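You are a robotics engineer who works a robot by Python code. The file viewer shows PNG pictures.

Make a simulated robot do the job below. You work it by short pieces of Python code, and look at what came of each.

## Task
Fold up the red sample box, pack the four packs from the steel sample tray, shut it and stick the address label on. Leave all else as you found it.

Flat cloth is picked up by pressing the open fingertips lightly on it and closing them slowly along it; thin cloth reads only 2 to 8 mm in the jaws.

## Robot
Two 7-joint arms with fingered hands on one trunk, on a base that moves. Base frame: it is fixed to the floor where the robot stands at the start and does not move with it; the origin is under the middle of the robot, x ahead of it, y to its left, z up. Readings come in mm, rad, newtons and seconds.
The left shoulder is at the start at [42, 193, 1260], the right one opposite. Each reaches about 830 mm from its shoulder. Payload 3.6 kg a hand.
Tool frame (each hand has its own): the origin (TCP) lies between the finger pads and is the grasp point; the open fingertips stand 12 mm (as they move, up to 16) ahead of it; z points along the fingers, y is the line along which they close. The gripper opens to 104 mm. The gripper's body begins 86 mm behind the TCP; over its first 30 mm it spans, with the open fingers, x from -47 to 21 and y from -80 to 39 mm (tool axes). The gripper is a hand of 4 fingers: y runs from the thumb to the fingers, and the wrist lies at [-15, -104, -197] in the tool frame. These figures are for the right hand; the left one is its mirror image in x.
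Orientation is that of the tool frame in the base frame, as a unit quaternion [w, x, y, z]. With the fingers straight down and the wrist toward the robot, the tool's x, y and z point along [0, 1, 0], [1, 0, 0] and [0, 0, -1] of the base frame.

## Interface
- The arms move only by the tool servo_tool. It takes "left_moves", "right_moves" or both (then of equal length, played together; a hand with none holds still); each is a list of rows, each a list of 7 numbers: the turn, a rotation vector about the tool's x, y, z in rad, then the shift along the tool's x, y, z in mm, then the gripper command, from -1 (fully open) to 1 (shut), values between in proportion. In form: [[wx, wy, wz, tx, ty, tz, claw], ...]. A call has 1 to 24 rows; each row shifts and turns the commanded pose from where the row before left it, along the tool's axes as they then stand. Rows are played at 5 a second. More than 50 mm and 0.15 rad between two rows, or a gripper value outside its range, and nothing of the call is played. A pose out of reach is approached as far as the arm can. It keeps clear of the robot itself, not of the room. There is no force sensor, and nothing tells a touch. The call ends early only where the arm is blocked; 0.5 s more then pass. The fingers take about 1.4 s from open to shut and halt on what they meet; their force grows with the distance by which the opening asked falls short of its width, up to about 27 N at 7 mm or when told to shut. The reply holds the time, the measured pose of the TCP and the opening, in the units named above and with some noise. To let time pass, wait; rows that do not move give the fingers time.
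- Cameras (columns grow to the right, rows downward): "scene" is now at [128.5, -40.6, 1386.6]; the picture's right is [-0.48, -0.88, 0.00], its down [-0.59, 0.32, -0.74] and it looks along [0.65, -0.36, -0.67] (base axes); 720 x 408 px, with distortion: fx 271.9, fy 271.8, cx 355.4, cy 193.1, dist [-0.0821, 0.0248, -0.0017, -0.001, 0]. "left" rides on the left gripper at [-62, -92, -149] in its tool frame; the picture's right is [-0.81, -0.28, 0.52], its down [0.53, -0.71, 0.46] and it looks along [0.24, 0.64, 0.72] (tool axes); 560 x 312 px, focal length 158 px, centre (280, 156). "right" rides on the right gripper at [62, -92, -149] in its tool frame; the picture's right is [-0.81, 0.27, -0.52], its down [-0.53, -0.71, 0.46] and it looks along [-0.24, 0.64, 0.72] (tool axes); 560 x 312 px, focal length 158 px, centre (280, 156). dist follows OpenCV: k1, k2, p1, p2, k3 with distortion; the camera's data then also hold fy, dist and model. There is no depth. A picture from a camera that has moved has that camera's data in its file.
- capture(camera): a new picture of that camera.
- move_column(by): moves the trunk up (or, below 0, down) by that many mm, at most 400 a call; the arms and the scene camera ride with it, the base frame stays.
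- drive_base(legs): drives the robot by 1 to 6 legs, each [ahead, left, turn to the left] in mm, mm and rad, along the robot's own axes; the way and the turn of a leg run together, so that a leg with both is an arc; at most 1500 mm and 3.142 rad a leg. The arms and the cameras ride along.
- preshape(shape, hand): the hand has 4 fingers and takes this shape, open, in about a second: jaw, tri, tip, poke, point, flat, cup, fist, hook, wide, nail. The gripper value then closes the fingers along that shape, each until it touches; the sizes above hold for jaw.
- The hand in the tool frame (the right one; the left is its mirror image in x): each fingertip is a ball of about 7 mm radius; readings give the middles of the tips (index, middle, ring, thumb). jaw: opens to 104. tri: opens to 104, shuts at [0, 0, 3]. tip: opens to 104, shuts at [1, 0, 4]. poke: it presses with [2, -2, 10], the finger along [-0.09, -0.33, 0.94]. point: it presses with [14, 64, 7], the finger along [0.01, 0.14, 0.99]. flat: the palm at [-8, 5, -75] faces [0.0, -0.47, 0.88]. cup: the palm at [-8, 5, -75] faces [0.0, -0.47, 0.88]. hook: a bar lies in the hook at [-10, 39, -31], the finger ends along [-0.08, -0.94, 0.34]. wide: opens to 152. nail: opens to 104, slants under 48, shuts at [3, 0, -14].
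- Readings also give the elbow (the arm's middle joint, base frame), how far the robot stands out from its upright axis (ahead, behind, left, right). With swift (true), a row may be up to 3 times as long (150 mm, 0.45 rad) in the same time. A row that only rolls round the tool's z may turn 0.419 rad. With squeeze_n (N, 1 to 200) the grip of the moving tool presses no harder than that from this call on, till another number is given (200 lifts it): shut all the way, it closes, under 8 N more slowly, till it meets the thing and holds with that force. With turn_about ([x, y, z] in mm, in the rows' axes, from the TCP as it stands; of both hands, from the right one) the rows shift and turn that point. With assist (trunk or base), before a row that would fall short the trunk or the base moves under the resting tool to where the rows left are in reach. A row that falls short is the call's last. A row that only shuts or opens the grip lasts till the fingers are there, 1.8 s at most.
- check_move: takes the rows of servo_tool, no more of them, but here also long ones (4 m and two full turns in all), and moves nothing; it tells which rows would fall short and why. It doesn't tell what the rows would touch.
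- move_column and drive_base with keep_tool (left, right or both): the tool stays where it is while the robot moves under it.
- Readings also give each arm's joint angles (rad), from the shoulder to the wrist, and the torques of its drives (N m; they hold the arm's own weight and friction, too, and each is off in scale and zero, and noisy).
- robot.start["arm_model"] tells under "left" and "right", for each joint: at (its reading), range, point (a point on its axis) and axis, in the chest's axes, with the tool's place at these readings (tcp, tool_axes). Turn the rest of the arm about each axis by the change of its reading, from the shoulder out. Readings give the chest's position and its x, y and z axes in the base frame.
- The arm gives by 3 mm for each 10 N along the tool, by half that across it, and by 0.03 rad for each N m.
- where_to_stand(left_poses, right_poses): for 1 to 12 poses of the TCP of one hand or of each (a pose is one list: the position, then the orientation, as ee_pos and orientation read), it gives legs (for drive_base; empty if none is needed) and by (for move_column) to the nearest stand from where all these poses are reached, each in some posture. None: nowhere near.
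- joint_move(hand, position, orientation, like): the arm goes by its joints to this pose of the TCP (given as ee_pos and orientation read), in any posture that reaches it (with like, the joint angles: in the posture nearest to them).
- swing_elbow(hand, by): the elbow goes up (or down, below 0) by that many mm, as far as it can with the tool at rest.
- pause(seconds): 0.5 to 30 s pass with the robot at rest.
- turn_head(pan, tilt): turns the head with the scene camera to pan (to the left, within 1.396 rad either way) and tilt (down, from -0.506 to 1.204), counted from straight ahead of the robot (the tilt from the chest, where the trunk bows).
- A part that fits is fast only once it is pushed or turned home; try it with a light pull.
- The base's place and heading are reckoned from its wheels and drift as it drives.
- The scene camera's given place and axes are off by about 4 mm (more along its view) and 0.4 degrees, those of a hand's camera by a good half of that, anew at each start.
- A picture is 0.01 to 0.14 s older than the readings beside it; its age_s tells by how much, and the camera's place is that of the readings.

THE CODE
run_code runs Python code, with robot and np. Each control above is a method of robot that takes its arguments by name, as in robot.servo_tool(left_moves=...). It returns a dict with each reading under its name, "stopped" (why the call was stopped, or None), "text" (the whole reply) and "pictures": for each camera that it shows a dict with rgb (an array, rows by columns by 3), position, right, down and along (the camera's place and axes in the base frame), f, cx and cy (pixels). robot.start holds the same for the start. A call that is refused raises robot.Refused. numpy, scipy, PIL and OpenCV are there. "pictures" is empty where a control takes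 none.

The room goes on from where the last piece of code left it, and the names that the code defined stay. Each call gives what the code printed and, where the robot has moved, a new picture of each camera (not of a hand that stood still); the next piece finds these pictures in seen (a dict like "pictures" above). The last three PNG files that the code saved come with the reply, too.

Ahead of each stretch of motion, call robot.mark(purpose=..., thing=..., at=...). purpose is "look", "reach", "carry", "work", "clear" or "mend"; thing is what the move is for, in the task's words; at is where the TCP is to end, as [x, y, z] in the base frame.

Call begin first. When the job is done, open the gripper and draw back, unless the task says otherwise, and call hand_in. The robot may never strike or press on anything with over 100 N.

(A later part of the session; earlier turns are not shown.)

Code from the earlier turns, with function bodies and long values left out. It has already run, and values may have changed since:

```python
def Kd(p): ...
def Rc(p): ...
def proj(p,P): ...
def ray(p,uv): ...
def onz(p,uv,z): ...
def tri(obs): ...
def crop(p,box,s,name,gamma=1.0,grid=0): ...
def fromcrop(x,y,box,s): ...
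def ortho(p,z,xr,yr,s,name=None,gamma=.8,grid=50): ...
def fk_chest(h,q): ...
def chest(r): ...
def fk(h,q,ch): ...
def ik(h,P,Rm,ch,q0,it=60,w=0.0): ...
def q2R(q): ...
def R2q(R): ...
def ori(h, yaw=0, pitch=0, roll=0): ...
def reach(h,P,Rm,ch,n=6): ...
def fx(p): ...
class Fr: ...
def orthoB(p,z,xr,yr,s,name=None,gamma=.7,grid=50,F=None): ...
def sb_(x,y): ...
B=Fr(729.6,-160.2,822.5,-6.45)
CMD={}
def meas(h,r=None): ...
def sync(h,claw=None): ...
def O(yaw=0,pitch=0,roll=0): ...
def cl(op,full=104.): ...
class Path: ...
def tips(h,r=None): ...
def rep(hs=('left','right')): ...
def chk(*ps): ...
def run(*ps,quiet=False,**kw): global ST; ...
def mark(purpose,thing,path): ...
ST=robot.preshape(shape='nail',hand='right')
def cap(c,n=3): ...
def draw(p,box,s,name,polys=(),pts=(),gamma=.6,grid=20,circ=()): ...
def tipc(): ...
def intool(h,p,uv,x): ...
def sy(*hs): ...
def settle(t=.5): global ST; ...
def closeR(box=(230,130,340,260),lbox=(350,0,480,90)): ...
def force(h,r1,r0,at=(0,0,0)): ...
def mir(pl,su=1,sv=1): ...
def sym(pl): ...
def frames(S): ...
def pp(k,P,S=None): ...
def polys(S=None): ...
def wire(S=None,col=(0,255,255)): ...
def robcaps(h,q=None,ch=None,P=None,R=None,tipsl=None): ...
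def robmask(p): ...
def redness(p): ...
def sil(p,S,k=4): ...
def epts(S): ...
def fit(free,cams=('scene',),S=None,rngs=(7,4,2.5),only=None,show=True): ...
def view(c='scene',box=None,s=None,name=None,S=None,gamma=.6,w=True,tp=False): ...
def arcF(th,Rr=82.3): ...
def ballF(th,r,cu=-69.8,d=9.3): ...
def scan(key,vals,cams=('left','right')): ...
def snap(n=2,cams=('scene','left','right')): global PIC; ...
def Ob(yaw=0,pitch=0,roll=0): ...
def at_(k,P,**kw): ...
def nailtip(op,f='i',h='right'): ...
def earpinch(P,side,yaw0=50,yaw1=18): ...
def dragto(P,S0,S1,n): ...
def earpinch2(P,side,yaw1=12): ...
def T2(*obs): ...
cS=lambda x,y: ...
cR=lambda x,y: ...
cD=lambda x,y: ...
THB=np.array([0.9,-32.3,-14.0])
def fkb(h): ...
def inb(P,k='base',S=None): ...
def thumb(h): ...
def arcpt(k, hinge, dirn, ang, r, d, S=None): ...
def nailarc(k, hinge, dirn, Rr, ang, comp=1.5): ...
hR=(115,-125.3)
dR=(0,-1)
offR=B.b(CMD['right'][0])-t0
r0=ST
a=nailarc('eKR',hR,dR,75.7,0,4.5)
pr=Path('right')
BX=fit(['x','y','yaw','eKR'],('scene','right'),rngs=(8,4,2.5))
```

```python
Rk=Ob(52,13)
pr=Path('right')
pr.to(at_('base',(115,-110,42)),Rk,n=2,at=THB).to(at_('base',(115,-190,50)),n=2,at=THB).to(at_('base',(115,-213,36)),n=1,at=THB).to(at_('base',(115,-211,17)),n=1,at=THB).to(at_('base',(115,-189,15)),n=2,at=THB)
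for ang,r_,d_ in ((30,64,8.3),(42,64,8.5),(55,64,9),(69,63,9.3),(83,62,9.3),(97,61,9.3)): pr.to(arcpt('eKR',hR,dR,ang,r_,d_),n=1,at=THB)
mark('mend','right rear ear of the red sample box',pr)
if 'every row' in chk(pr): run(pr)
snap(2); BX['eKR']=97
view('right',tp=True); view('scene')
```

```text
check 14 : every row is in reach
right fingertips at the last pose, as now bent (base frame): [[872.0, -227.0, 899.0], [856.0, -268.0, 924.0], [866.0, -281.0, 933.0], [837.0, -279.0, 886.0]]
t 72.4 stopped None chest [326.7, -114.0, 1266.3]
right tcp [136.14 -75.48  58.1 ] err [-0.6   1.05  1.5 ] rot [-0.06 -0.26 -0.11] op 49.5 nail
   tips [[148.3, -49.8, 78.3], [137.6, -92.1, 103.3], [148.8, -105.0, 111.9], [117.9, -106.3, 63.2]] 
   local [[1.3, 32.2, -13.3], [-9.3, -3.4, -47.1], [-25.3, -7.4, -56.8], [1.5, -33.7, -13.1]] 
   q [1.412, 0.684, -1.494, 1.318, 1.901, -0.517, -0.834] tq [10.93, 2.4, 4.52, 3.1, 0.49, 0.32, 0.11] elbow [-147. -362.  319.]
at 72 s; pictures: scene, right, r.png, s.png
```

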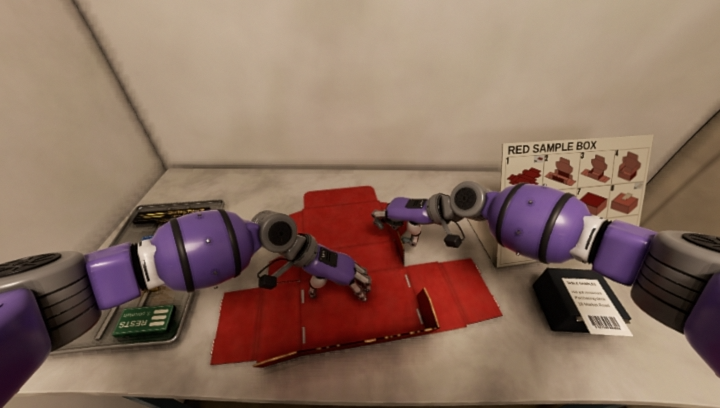

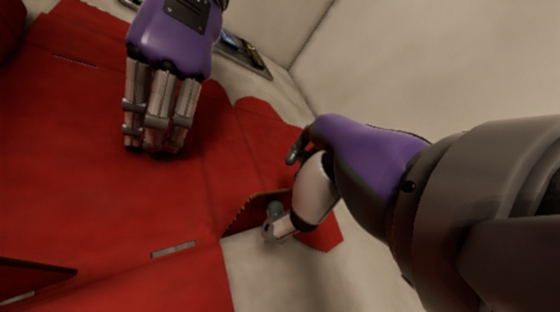

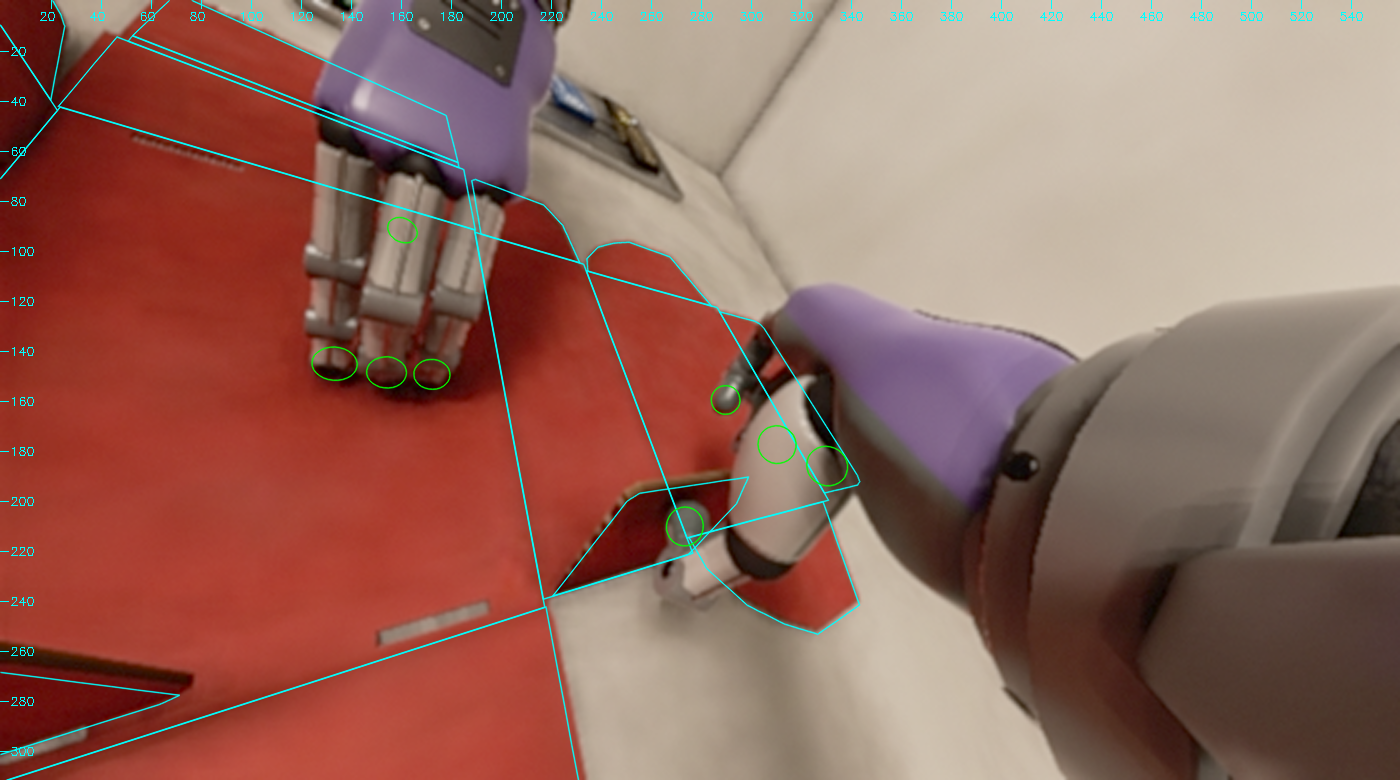

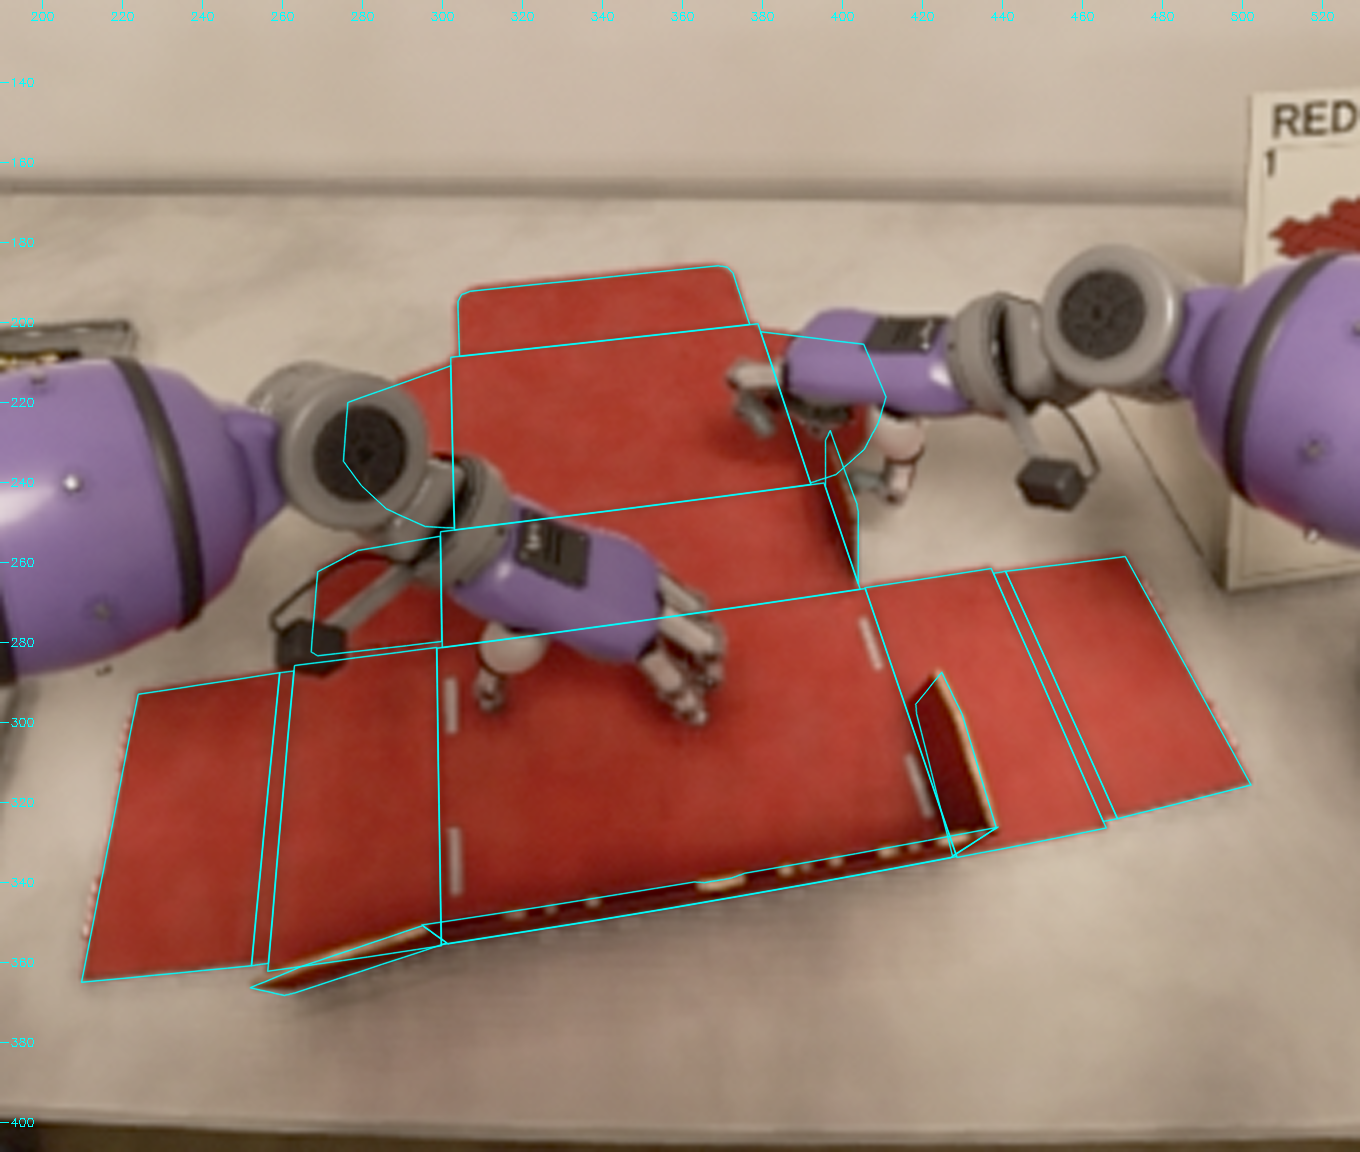

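```python
pr=Path('right')
for ang,r_,d_,p_ in ((112,60,9.3,12),(127,59,9.3,11),(141,58,9,10),(154,57,8.3,9),(164,56,7.8,8),(171,56,7.3,8)):
    pr.to(arcpt('eKR',hR,dR,ang,r_,d_),Ob(52,p_),n=1,at=THB)
pr.wait(4)
for ang,r_,d_ in ((158,58,8),(138,62,9),(116,68,9),(96,76,9),(84,88,9)): pr.to(arcpt('eKR',hR,dR,ang,r_,d_),n=1,at=THB)
mark('work','right rear ear of the red sample box',pr)
run(pr,quiet=True)
pr=Path('right').to(at_('base',(95,-200,100)),n=2,at=THB).to(at_('base',(30,-290,60)),n=3,at=THB).to(at_('base',(0,-313,13)),Ob(55,8),n=3,at=THB).smooth(1)
mark('reach','right side wall of the red sample box',pr)
if 'every row' in chk(pr): run(pr)
snap(2); BX['eKR']=88
BX=fit(['x','y','yaw','F'],('scene','left'))
view('right',tp=True); view('scene'); print(inb(thumb('right')))
```

```text
check 8 : every row is in reach
right fingertips at the last pose, as now bent (base frame): [[767.0, -417.0, 845.0], [754.0, -457.0, 873.0], [765.0, -469.0, 882.0], [734.0, -471.0, 836.0]]
t 77.9 stopped None chest [327.0, -113.8, 1265.8]
right tcp [  53.63 -280.35    1.6 ] err [-0.24 -1.   -3.33] rot [-0.09 -0.45 -0.22] op 48.6 nail
   tips [[65.1, -252.6, 19.3], [57.5, -293.2, 47.8], [69.6, -304.8, 57.0], [38.0, -310.5, 10.7]] 
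   local [[1.3, 32.2, -13.3], [-9.3, -3.4, -47.1], [-25.3, -7.4, -56.8], [1.2, -32.3, -13.8]] 
   q [1.157, 1.049, -1.332, 1.288, 2.246, -0.738, -1.456] tq [8.75, 9.24, 4.28, 2.23, 0.39, 0.08, 0.25] elbow [-237. -444.  324.]
{'x': -15.6, 'y': -1.3, 'yaw': 10.1, 'F': 75.9} n [296, 58] med 0.45
[  -0.69 -313.81    9.86]
at 78 s; pictures: scene, right, r.png, s.png
```

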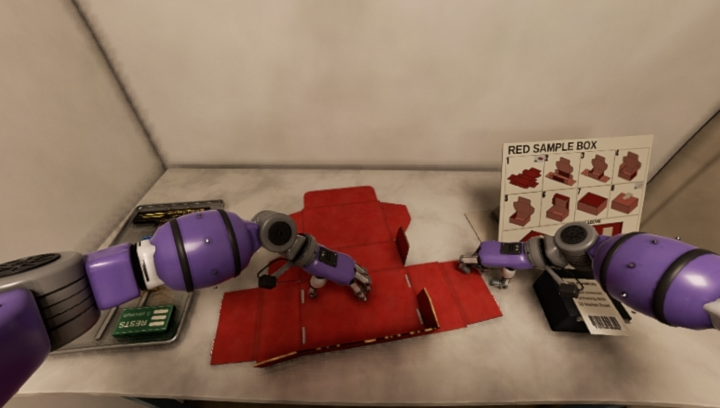

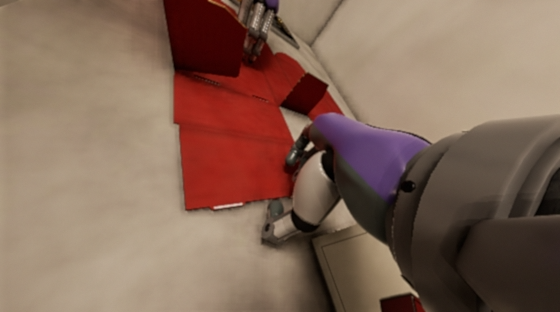

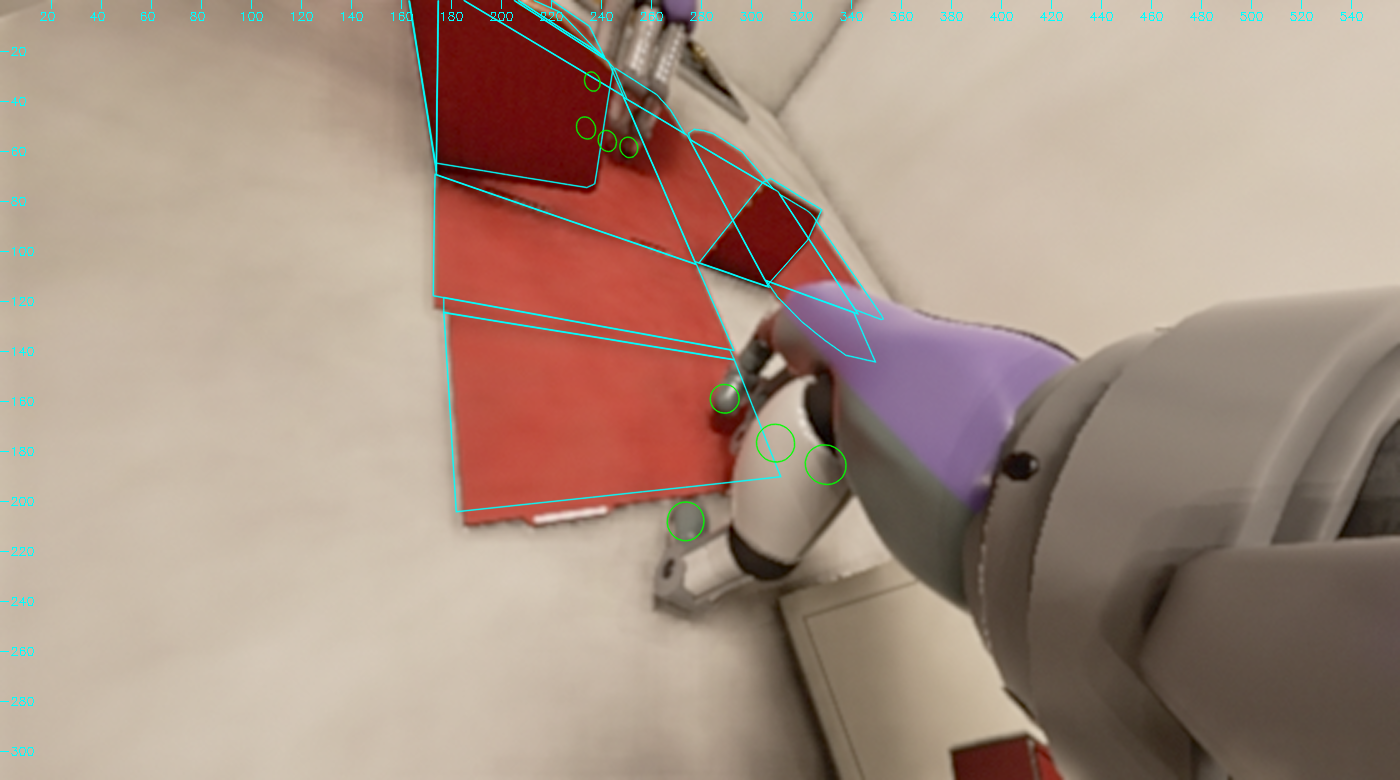

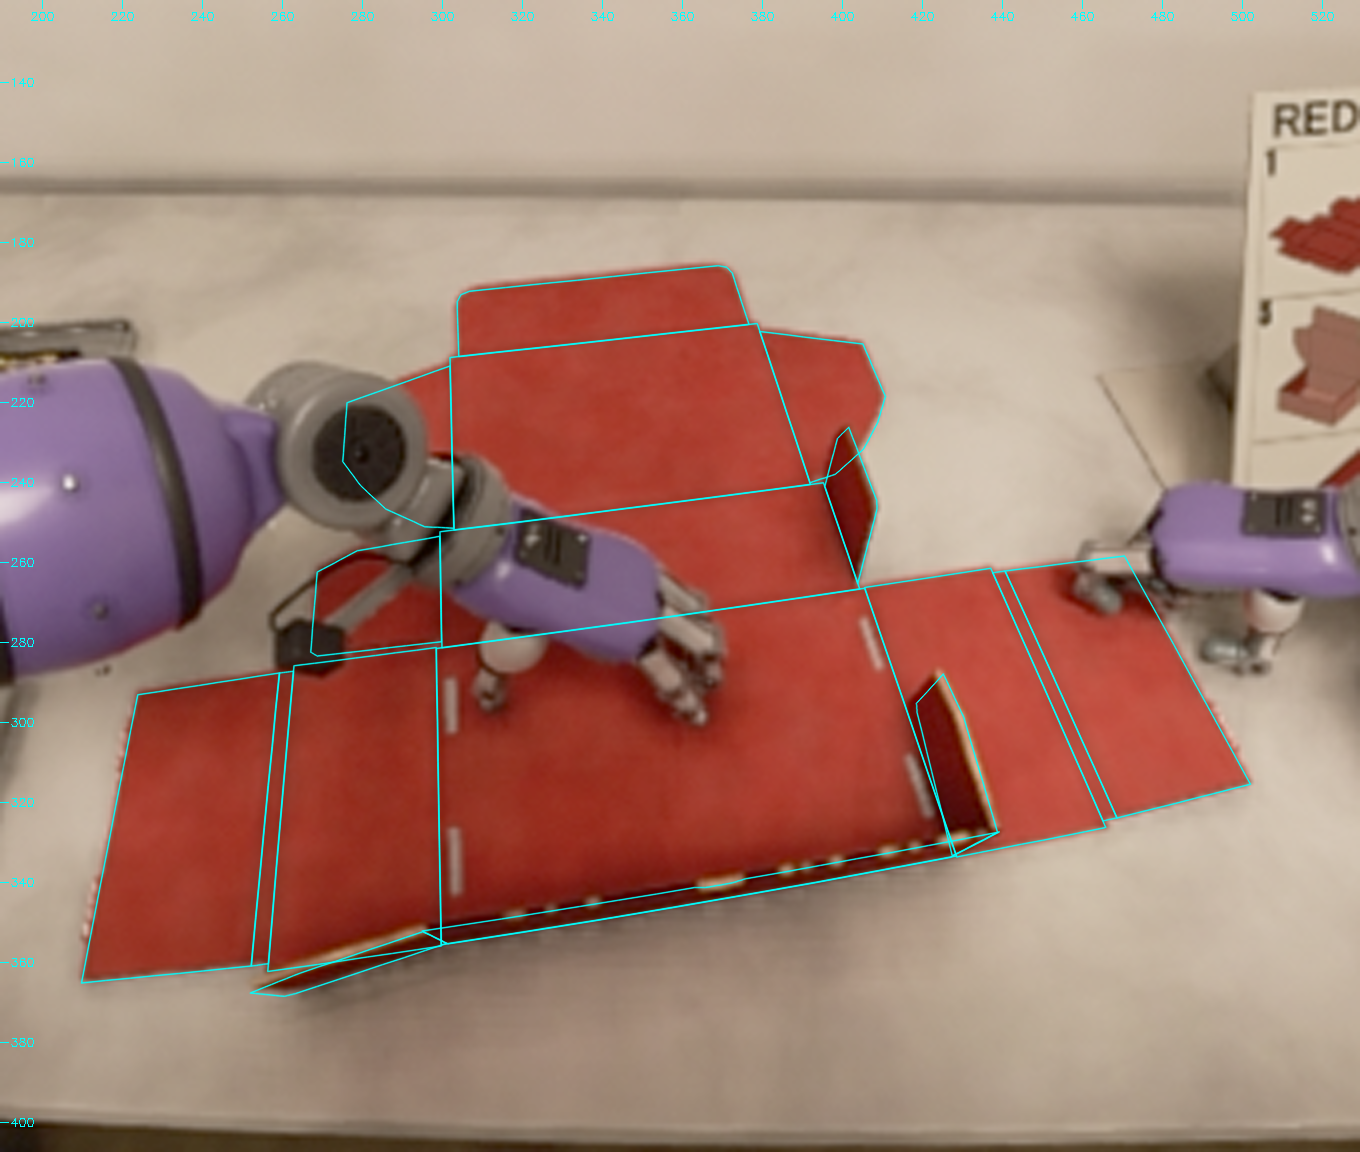

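```python
def side(n,phi,beta,s_,d,u=0):
    sg=1 if n=='L' else -1
    return at_('i'+n,(u,sg*(218+s_),-d),**{'s'+n:phi,'b'+n:beta/2,'i'+n:beta/2})
def sidenail(n,beta,inter,u=0):
    sg=1 if n=='L' else -1; Rw,_=frames(BX)['base']
    return side(n,0,beta,79.3-inter,0,u)+Rw@np.array([0,sg*9.5,3.0])
offR=np.array([0,0,1.0])
pr=Path('right')
a=at_('base',(0,-312,0)); a[2]=3.8; pr.to(a,n=2,at=THB)
a=sidenail('R',0,5); a[2]=3.8; pr.to(a,n=3,at=THB).wait(1)
for b_,it in ((2,6),(5,7),(9,7),(14,7),(20,7),(27,7)): pr.to(sidenail('R',b_,it),n=1,at=THB)
mark('work','right side wall of the red sample box',pr)
r0=ST
if 'every row' in chk(pr): run(pr)
print(inb(thumb('right')),inb(sidenail('R',27,0)),force('right',ST,r0,THB))
snap(2); BX.update(bR=13.5,iR=13.5)
view('right',tp=True); view('scene',(370,200,540,350),8)
```

```text
check 12 : every row is in reach
right fingertips at the last pose, as now bent (base frame): [[766.0, -395.0, 869.0], [753.0, -435.0, 898.0], [765.0, -447.0, 906.0], [733.0, -449.0, 861.0]]
t 80.8 stopped None chest [326.6, -115.1, 1266.8]
right tcp [  52.18 -263.91   28.9 ] err [ 1.57 -5.76 -0.72] rot [-0.3  -0.31  0.01] op 48.9 nail
   tips [[63.6, -236.0, 46.5], [56.2, -276.6, 75.2], [68.4, -288.1, 84.3], [36.7, -294.1, 38.1]] 
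   local [[1.3, 32.2, -13.3], [-9.3, -3.4, -47.1], [-25.3, -7.4, -56.8], [1.2, -32.3, -13.8]] 
   q [1.234, 1.091, -1.389, 1.414, 2.185, -0.703, -1.326] tq [6.94, 1.84, 3.67, 7.04, 1.61, -0.62, 0.67] elbow [-238. -453.  341.]
[   0.92 -297.19   37.46] [  -0.   -297.94   40.87] (array([  1.33, -12.11,   3.19]), array([-0.03, -0.31,  0.46,  0.29, -0.19, -0.04,  0.01]))
at 81 s; pictures: scene, right, r.png, s.png
```

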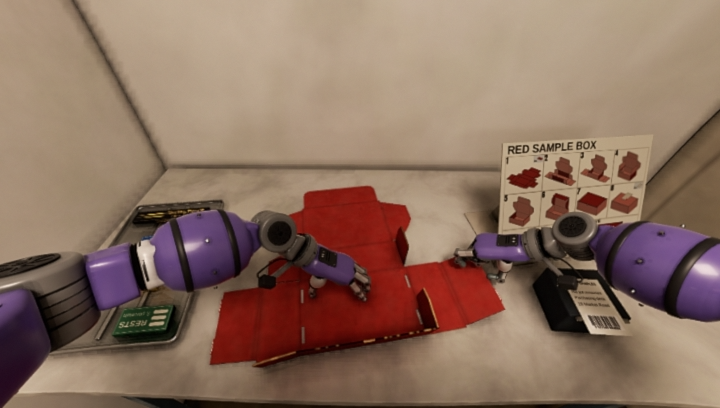

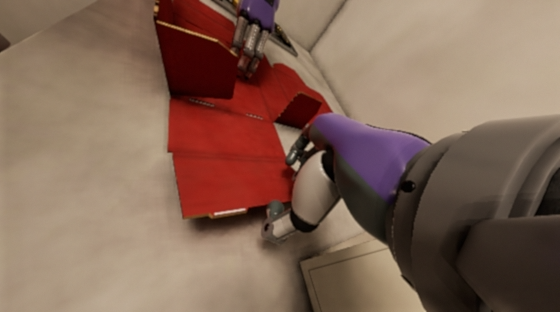

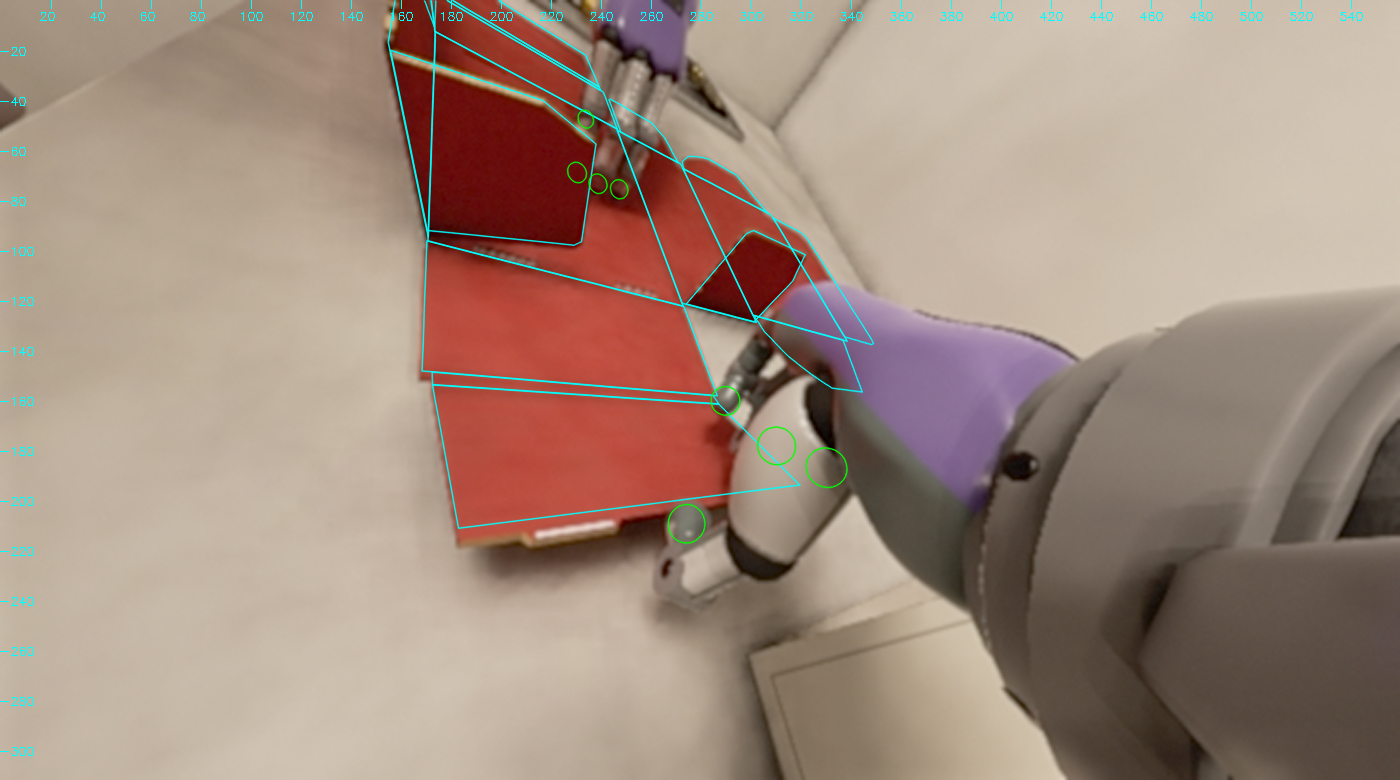

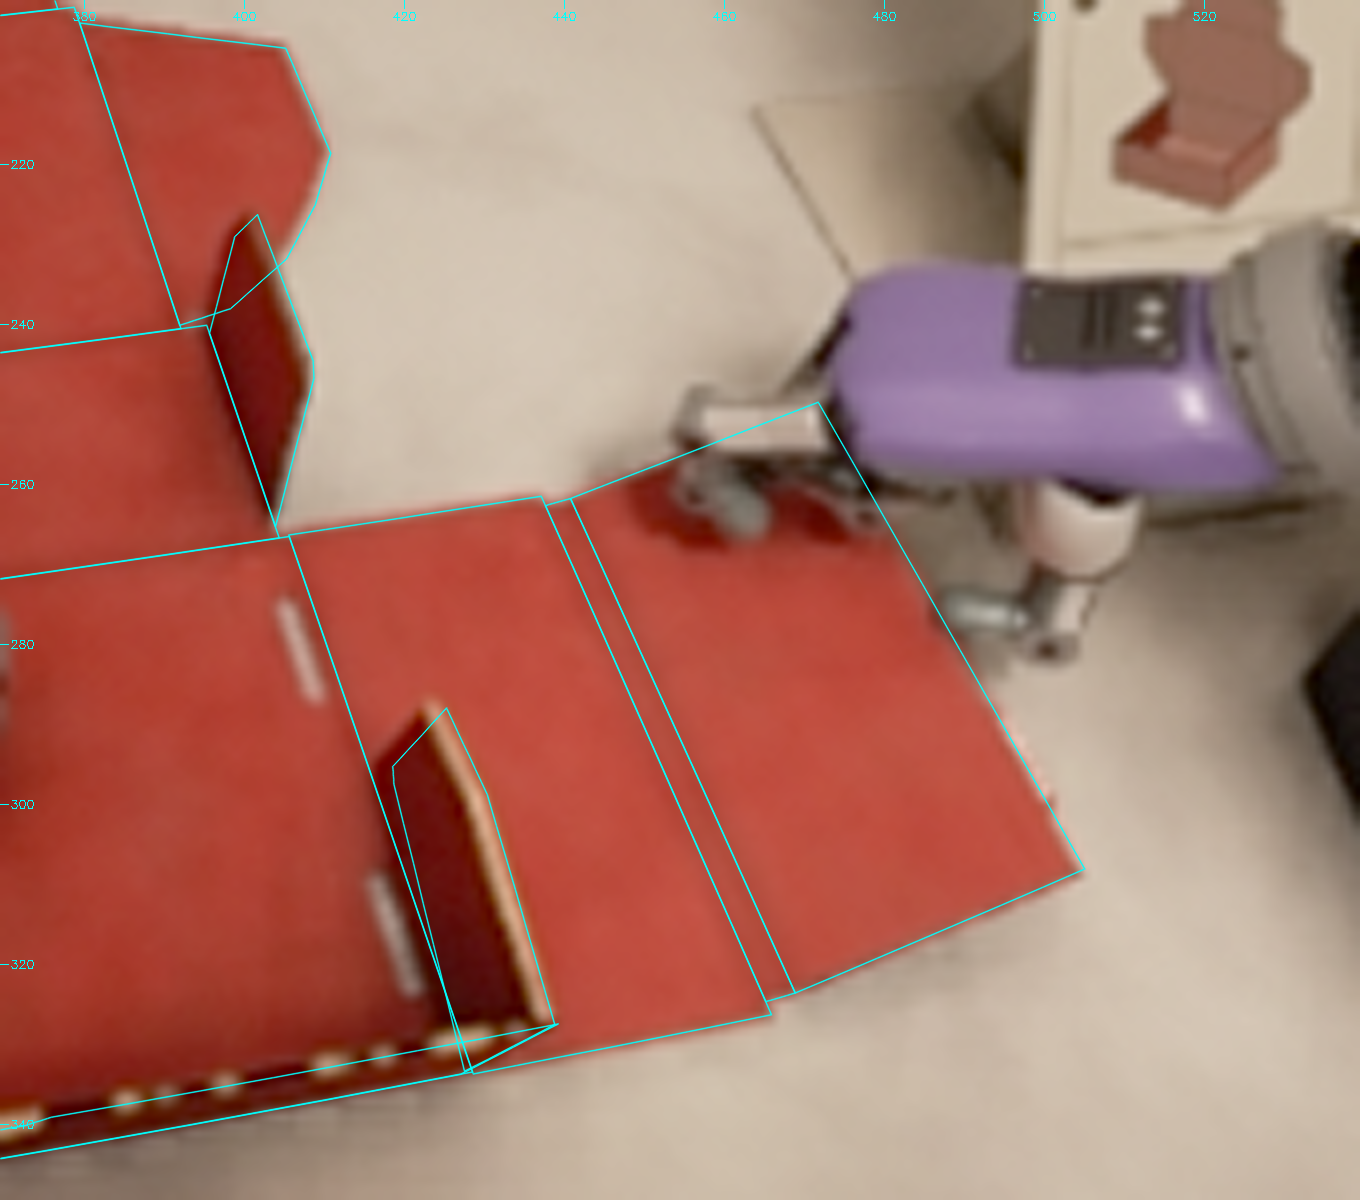

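```python
BX['eFR']=92
pr=Path('right')
for b_,it in ((35,7),(44,7),(53,7),(62,6.5),(71,6),(80,6.5),(88,9)): pr.to(sidenail('R',b_,it),n=1,at=THB)
for ph,b_,s_ in ((6,90,66),(18,90,63),(30,90,62),(42,88,60)): pr.to(side('R',ph,b_,s_,9.5),n=1,at=THB)
mark('work','right side wall of the red sample box',pr)
if 'every row' in chk(pr): run(pr)
print(inb(thumb('right')),force('right',ST,r0,THB))
snap(2); BX.update(sR=42,bR=44,iR=44)
view('right',tp=True); view('scene',(370,200,540,350),8); view('left')
```

```text
check 11 : every row is in reach
right fingertips at the last pose, as now bent (base frame): [[757.0, -262.0, 946.0], [744.0, -302.0, 975.0], [756.0, -314.0, 983.0], [724.0, -317.0, 938.0]]
t 83.4 stopped None chest [326.5, -114.0, 1265.1]
right tcp [  28.3  -125.72  106.8 ] err [1.01 1.13 0.28] rot [-0.04 -0.13  0.17] op 48.6 nail
   tips [[39.7, -97.9, 124.5], [32.5, -138.6, 153.0], [44.7, -150.1, 162.1], [12.9, -154.8, 116.9]] 
   local [[1.3, 32.2, -13.3], [-9.3, -3.4, -47.1], [-25.3, -7.4, -56.8], [1.7, -31.1, -14.6]] 
   q [1.541, 1.056, -1.616, 1.88, 1.635, -0.55, -0.478] tq [7.81, 2.73, 4.91, 2.68, 0.44, 0.65, 0.11] elbow [-210. -444.  374.]
[   0.55 -157.36  114.98] (array([-4.05, -8.42,  7.04]), array([ 0.5 , -2.67,  1.28, -0.27, -0.09, -0.34, -0.16]))
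at 83 s; pictures: scene, right, r.png, s.png, l.png
```

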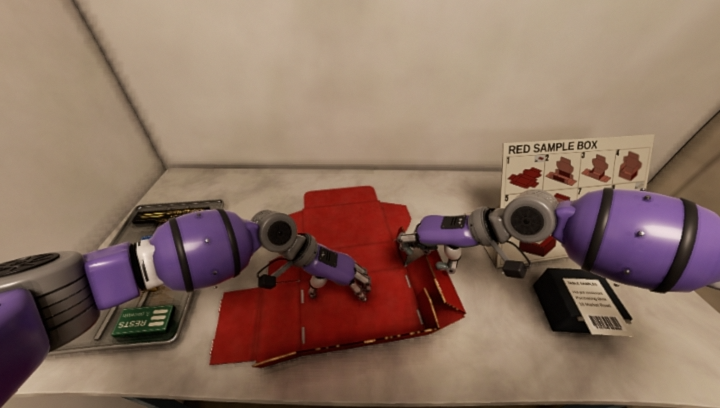

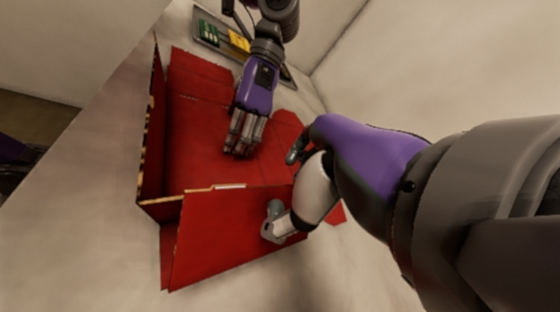

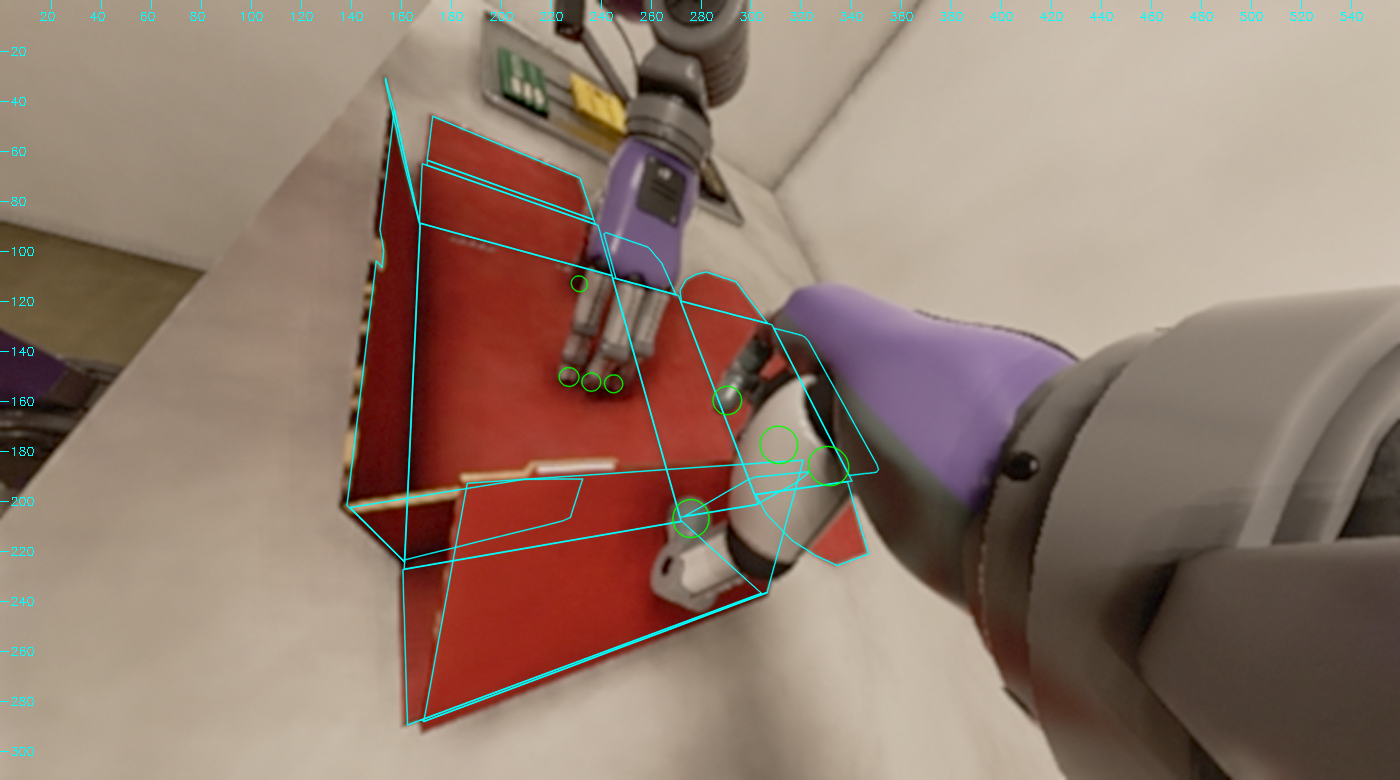

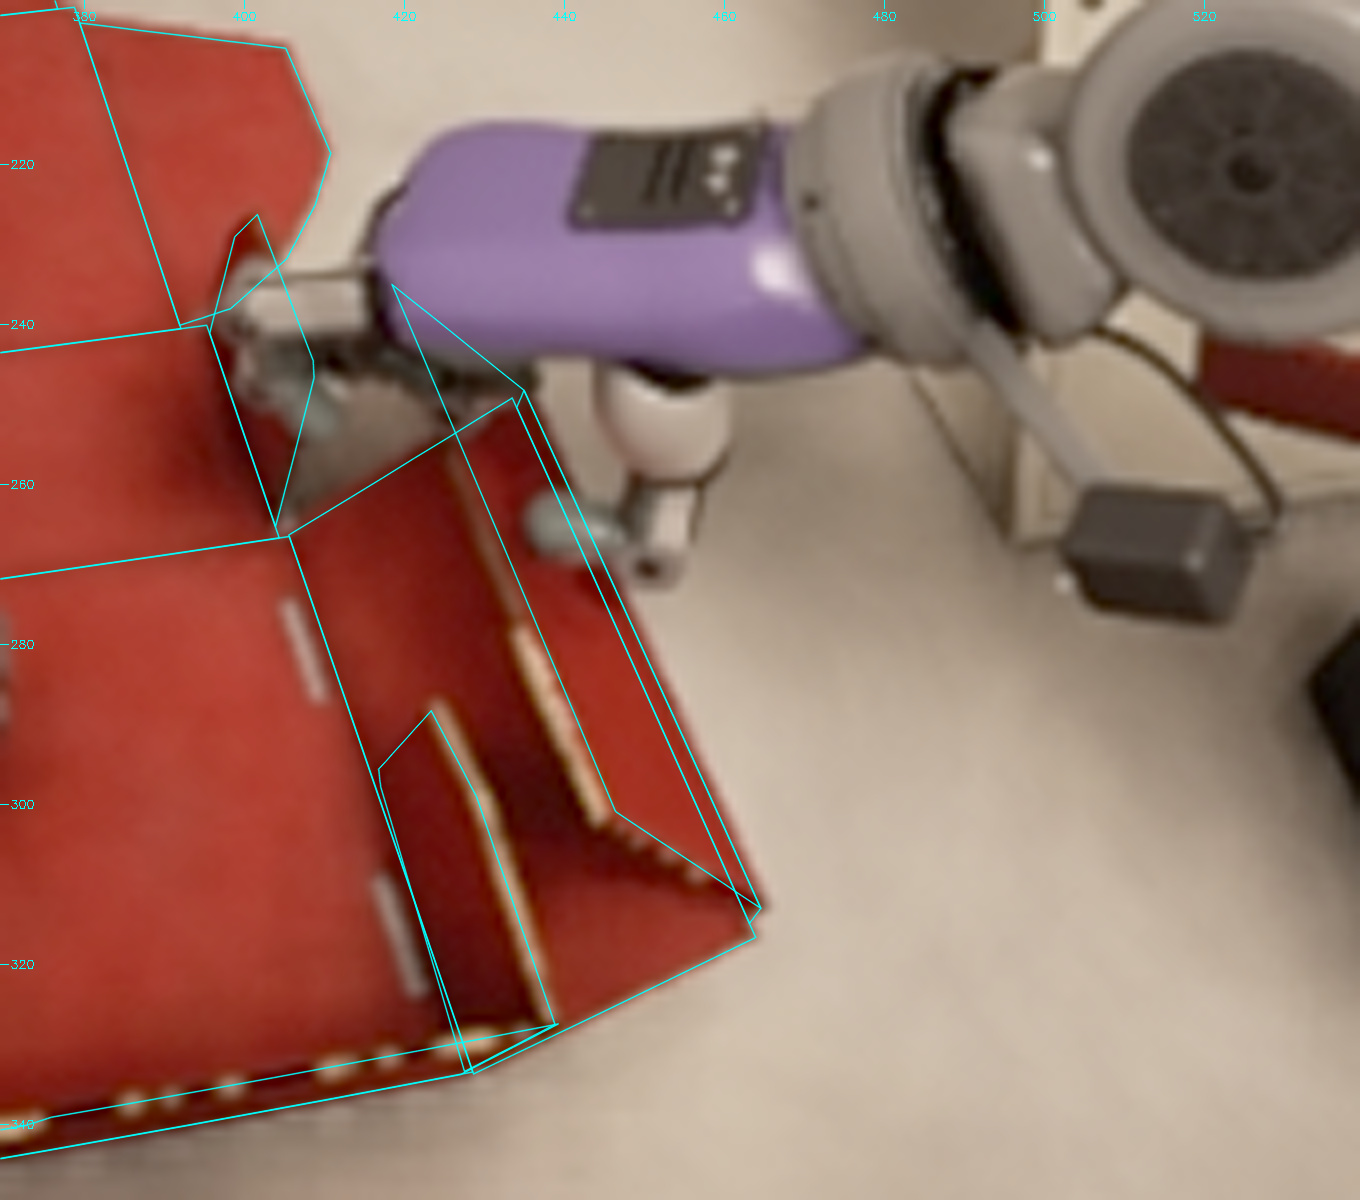

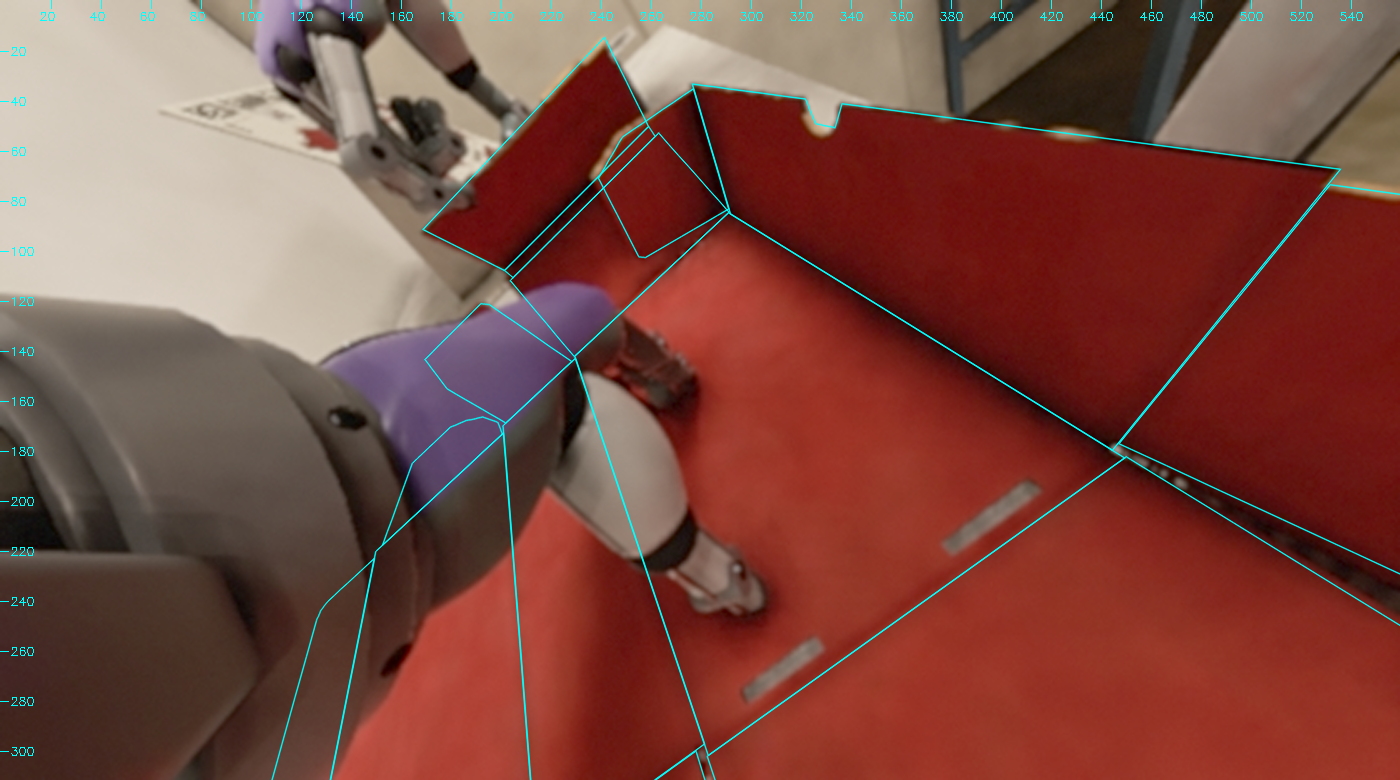

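```python
import inspect
snap(2); view('scene',tp=True); view('left',tp=True); view('right',tp=True)
```

```text
at 83 s; pictures: s.png, l.png, r.png
```

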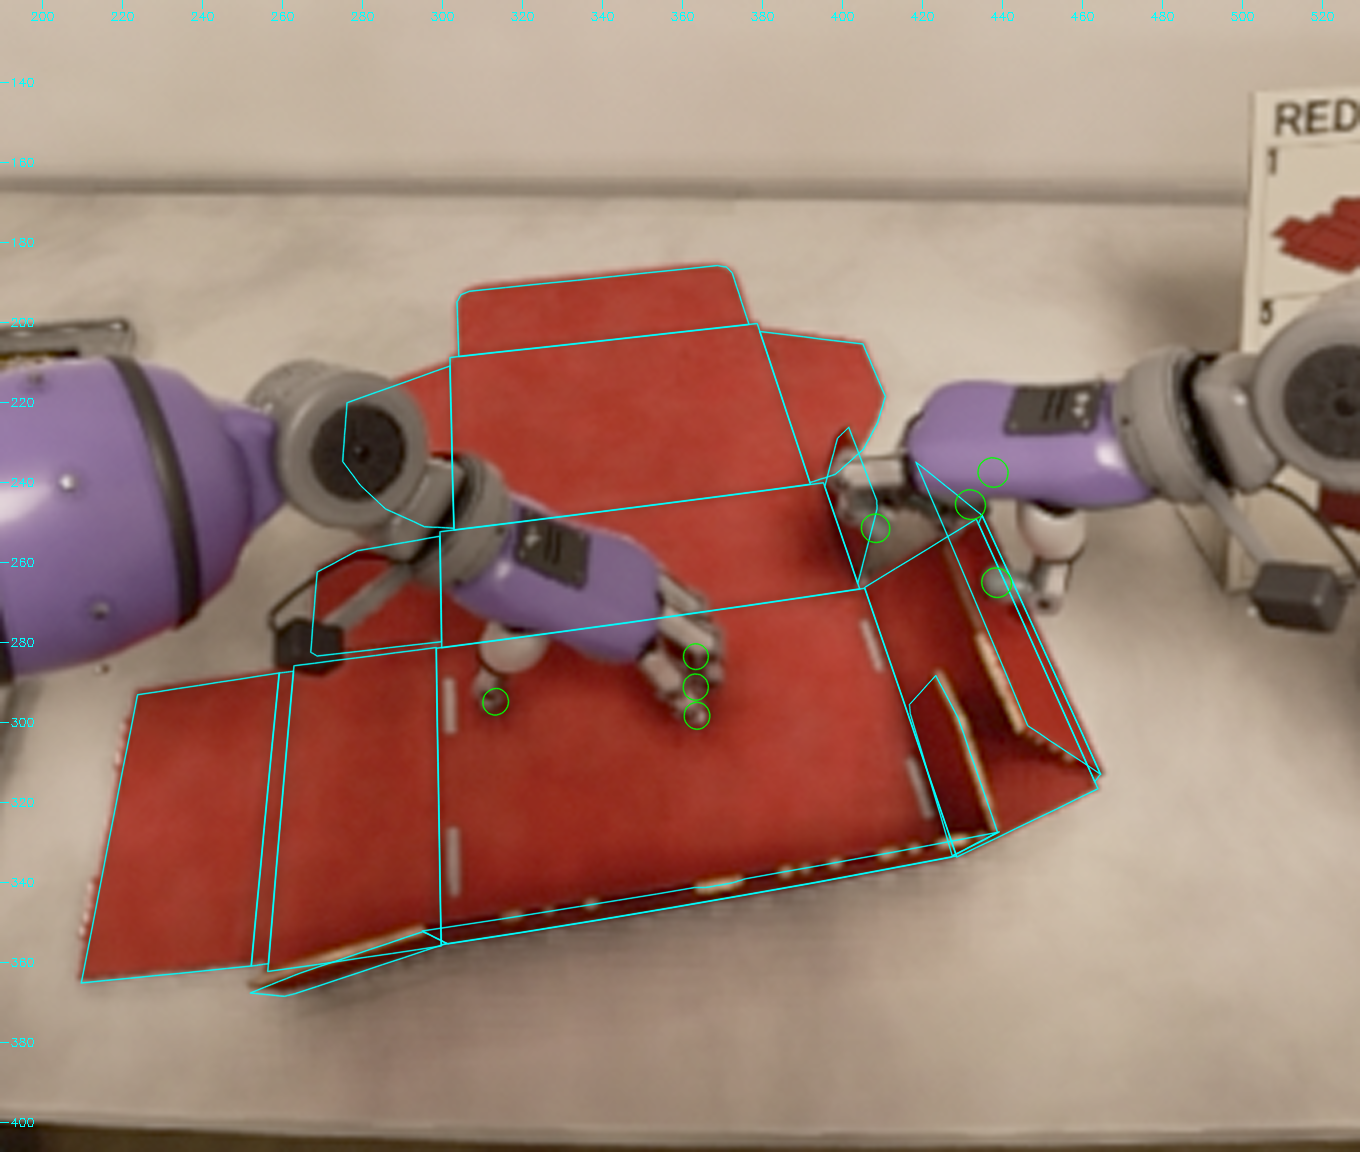

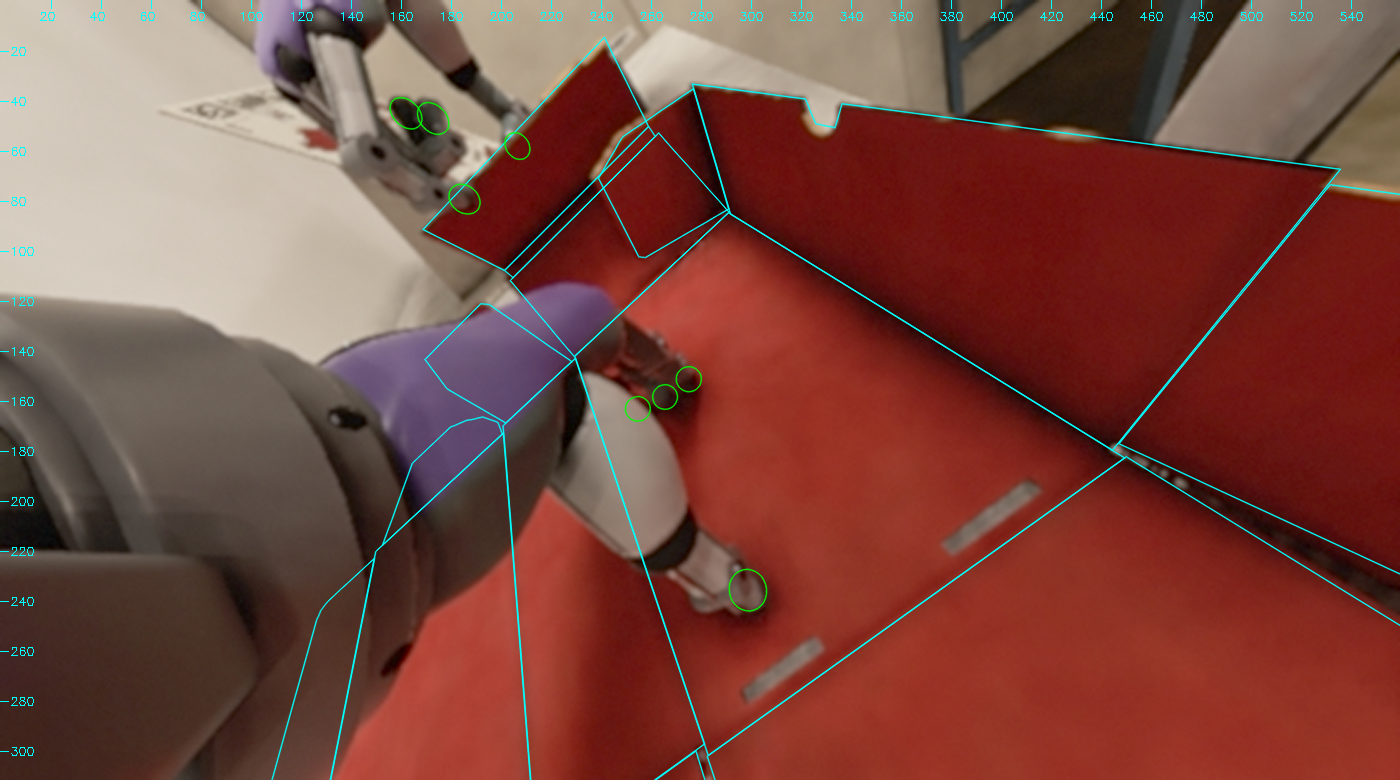

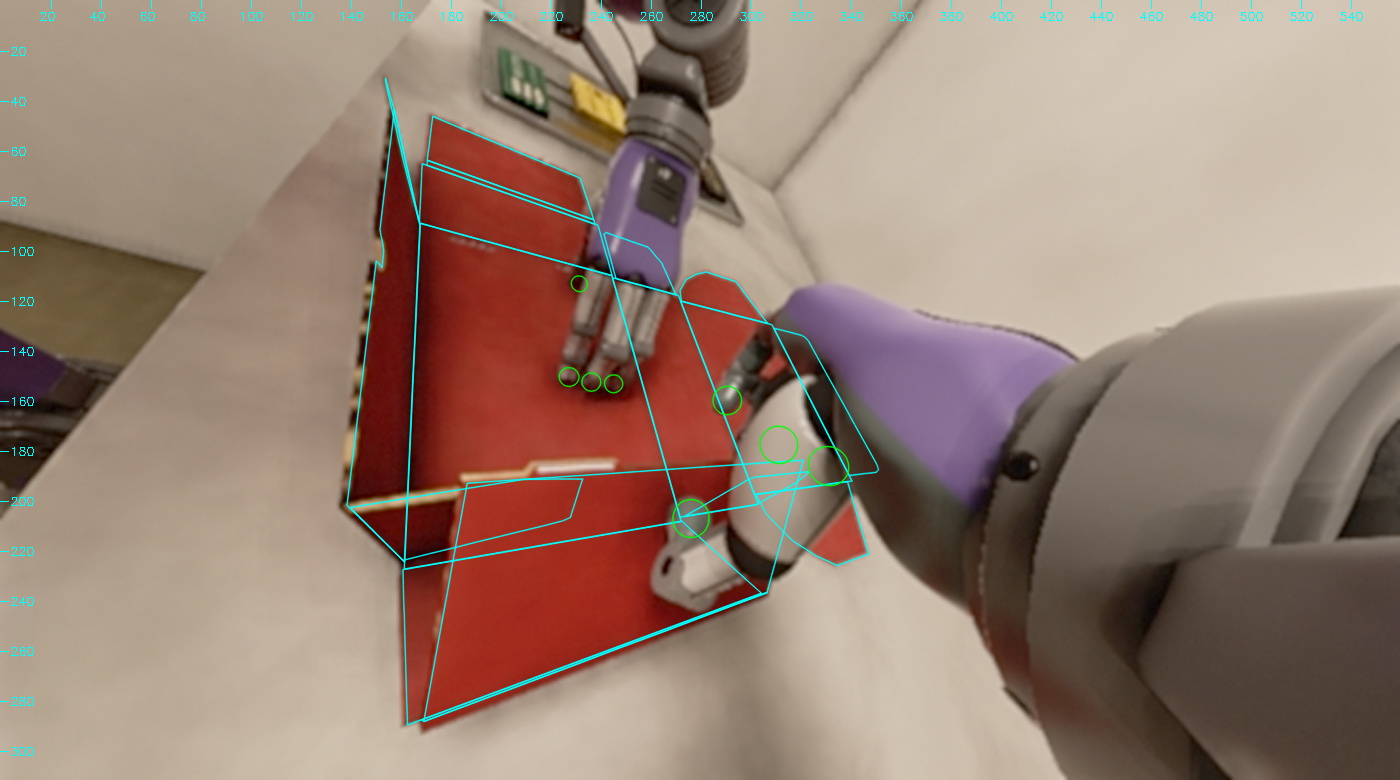

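```python
def bw(P): return pp('base',P)   # blank -> B
TR=THB.copy(); TL=THB*[-1,1,1]
print(inb(thumb('right')), inb(B.b(CMD['right'][0])+B.R.T@CMD['right'][1]@TR))
S=dict(BX); 
for ph,be in ((42,88),(30,70),(20,46)):
    print(ph,be,inb(side('R',ph,be,79.3,0)).round(),inb(side('R',ph,be,60,8.3)).round())
R=Path('right')
R.to(bw((0,-185,128)),n=1,at=TR).to(bw((0,-205,150)),n=1,at=TR).to(bw((0,-195,178)),Ob(62,6),n=1,at=TR)
R.to(bw((-8,-125,170)),Ob(80,2),cl(90),n=3)
print([inb(k[0]).round().tolist() for k in R.k])
chk(R)
```

```text
[   0.55 -157.36  114.98] [  -0.   -158.33  114.58]
42 88 [  -0. -139.  123.] [   0. -157.  114.]
30 70 [   0. -189.  126.] [   0. -200.  109.]
20 46 [   0. -243.  106.] [   0. -243.   85.]
[[20.0, -158.0, 119.0], [20.0, -178.0, 141.0], [17.0, -166.0, 167.0], [8.0, -152.0, 168.0], [0.0, -139.0, 169.0], [-8.0, -125.0, 170.0]]
check 6 : every row is in reach
right fingertips at the last pose, as now bent (base frame): [[716.0, -253.0, 1008.0], [722.0, -291.0, 1040.0], [737.0, -296.0, 1049.0], [709.0, -315.0, 1006.0]]
at 83 s; pictures: scene
```

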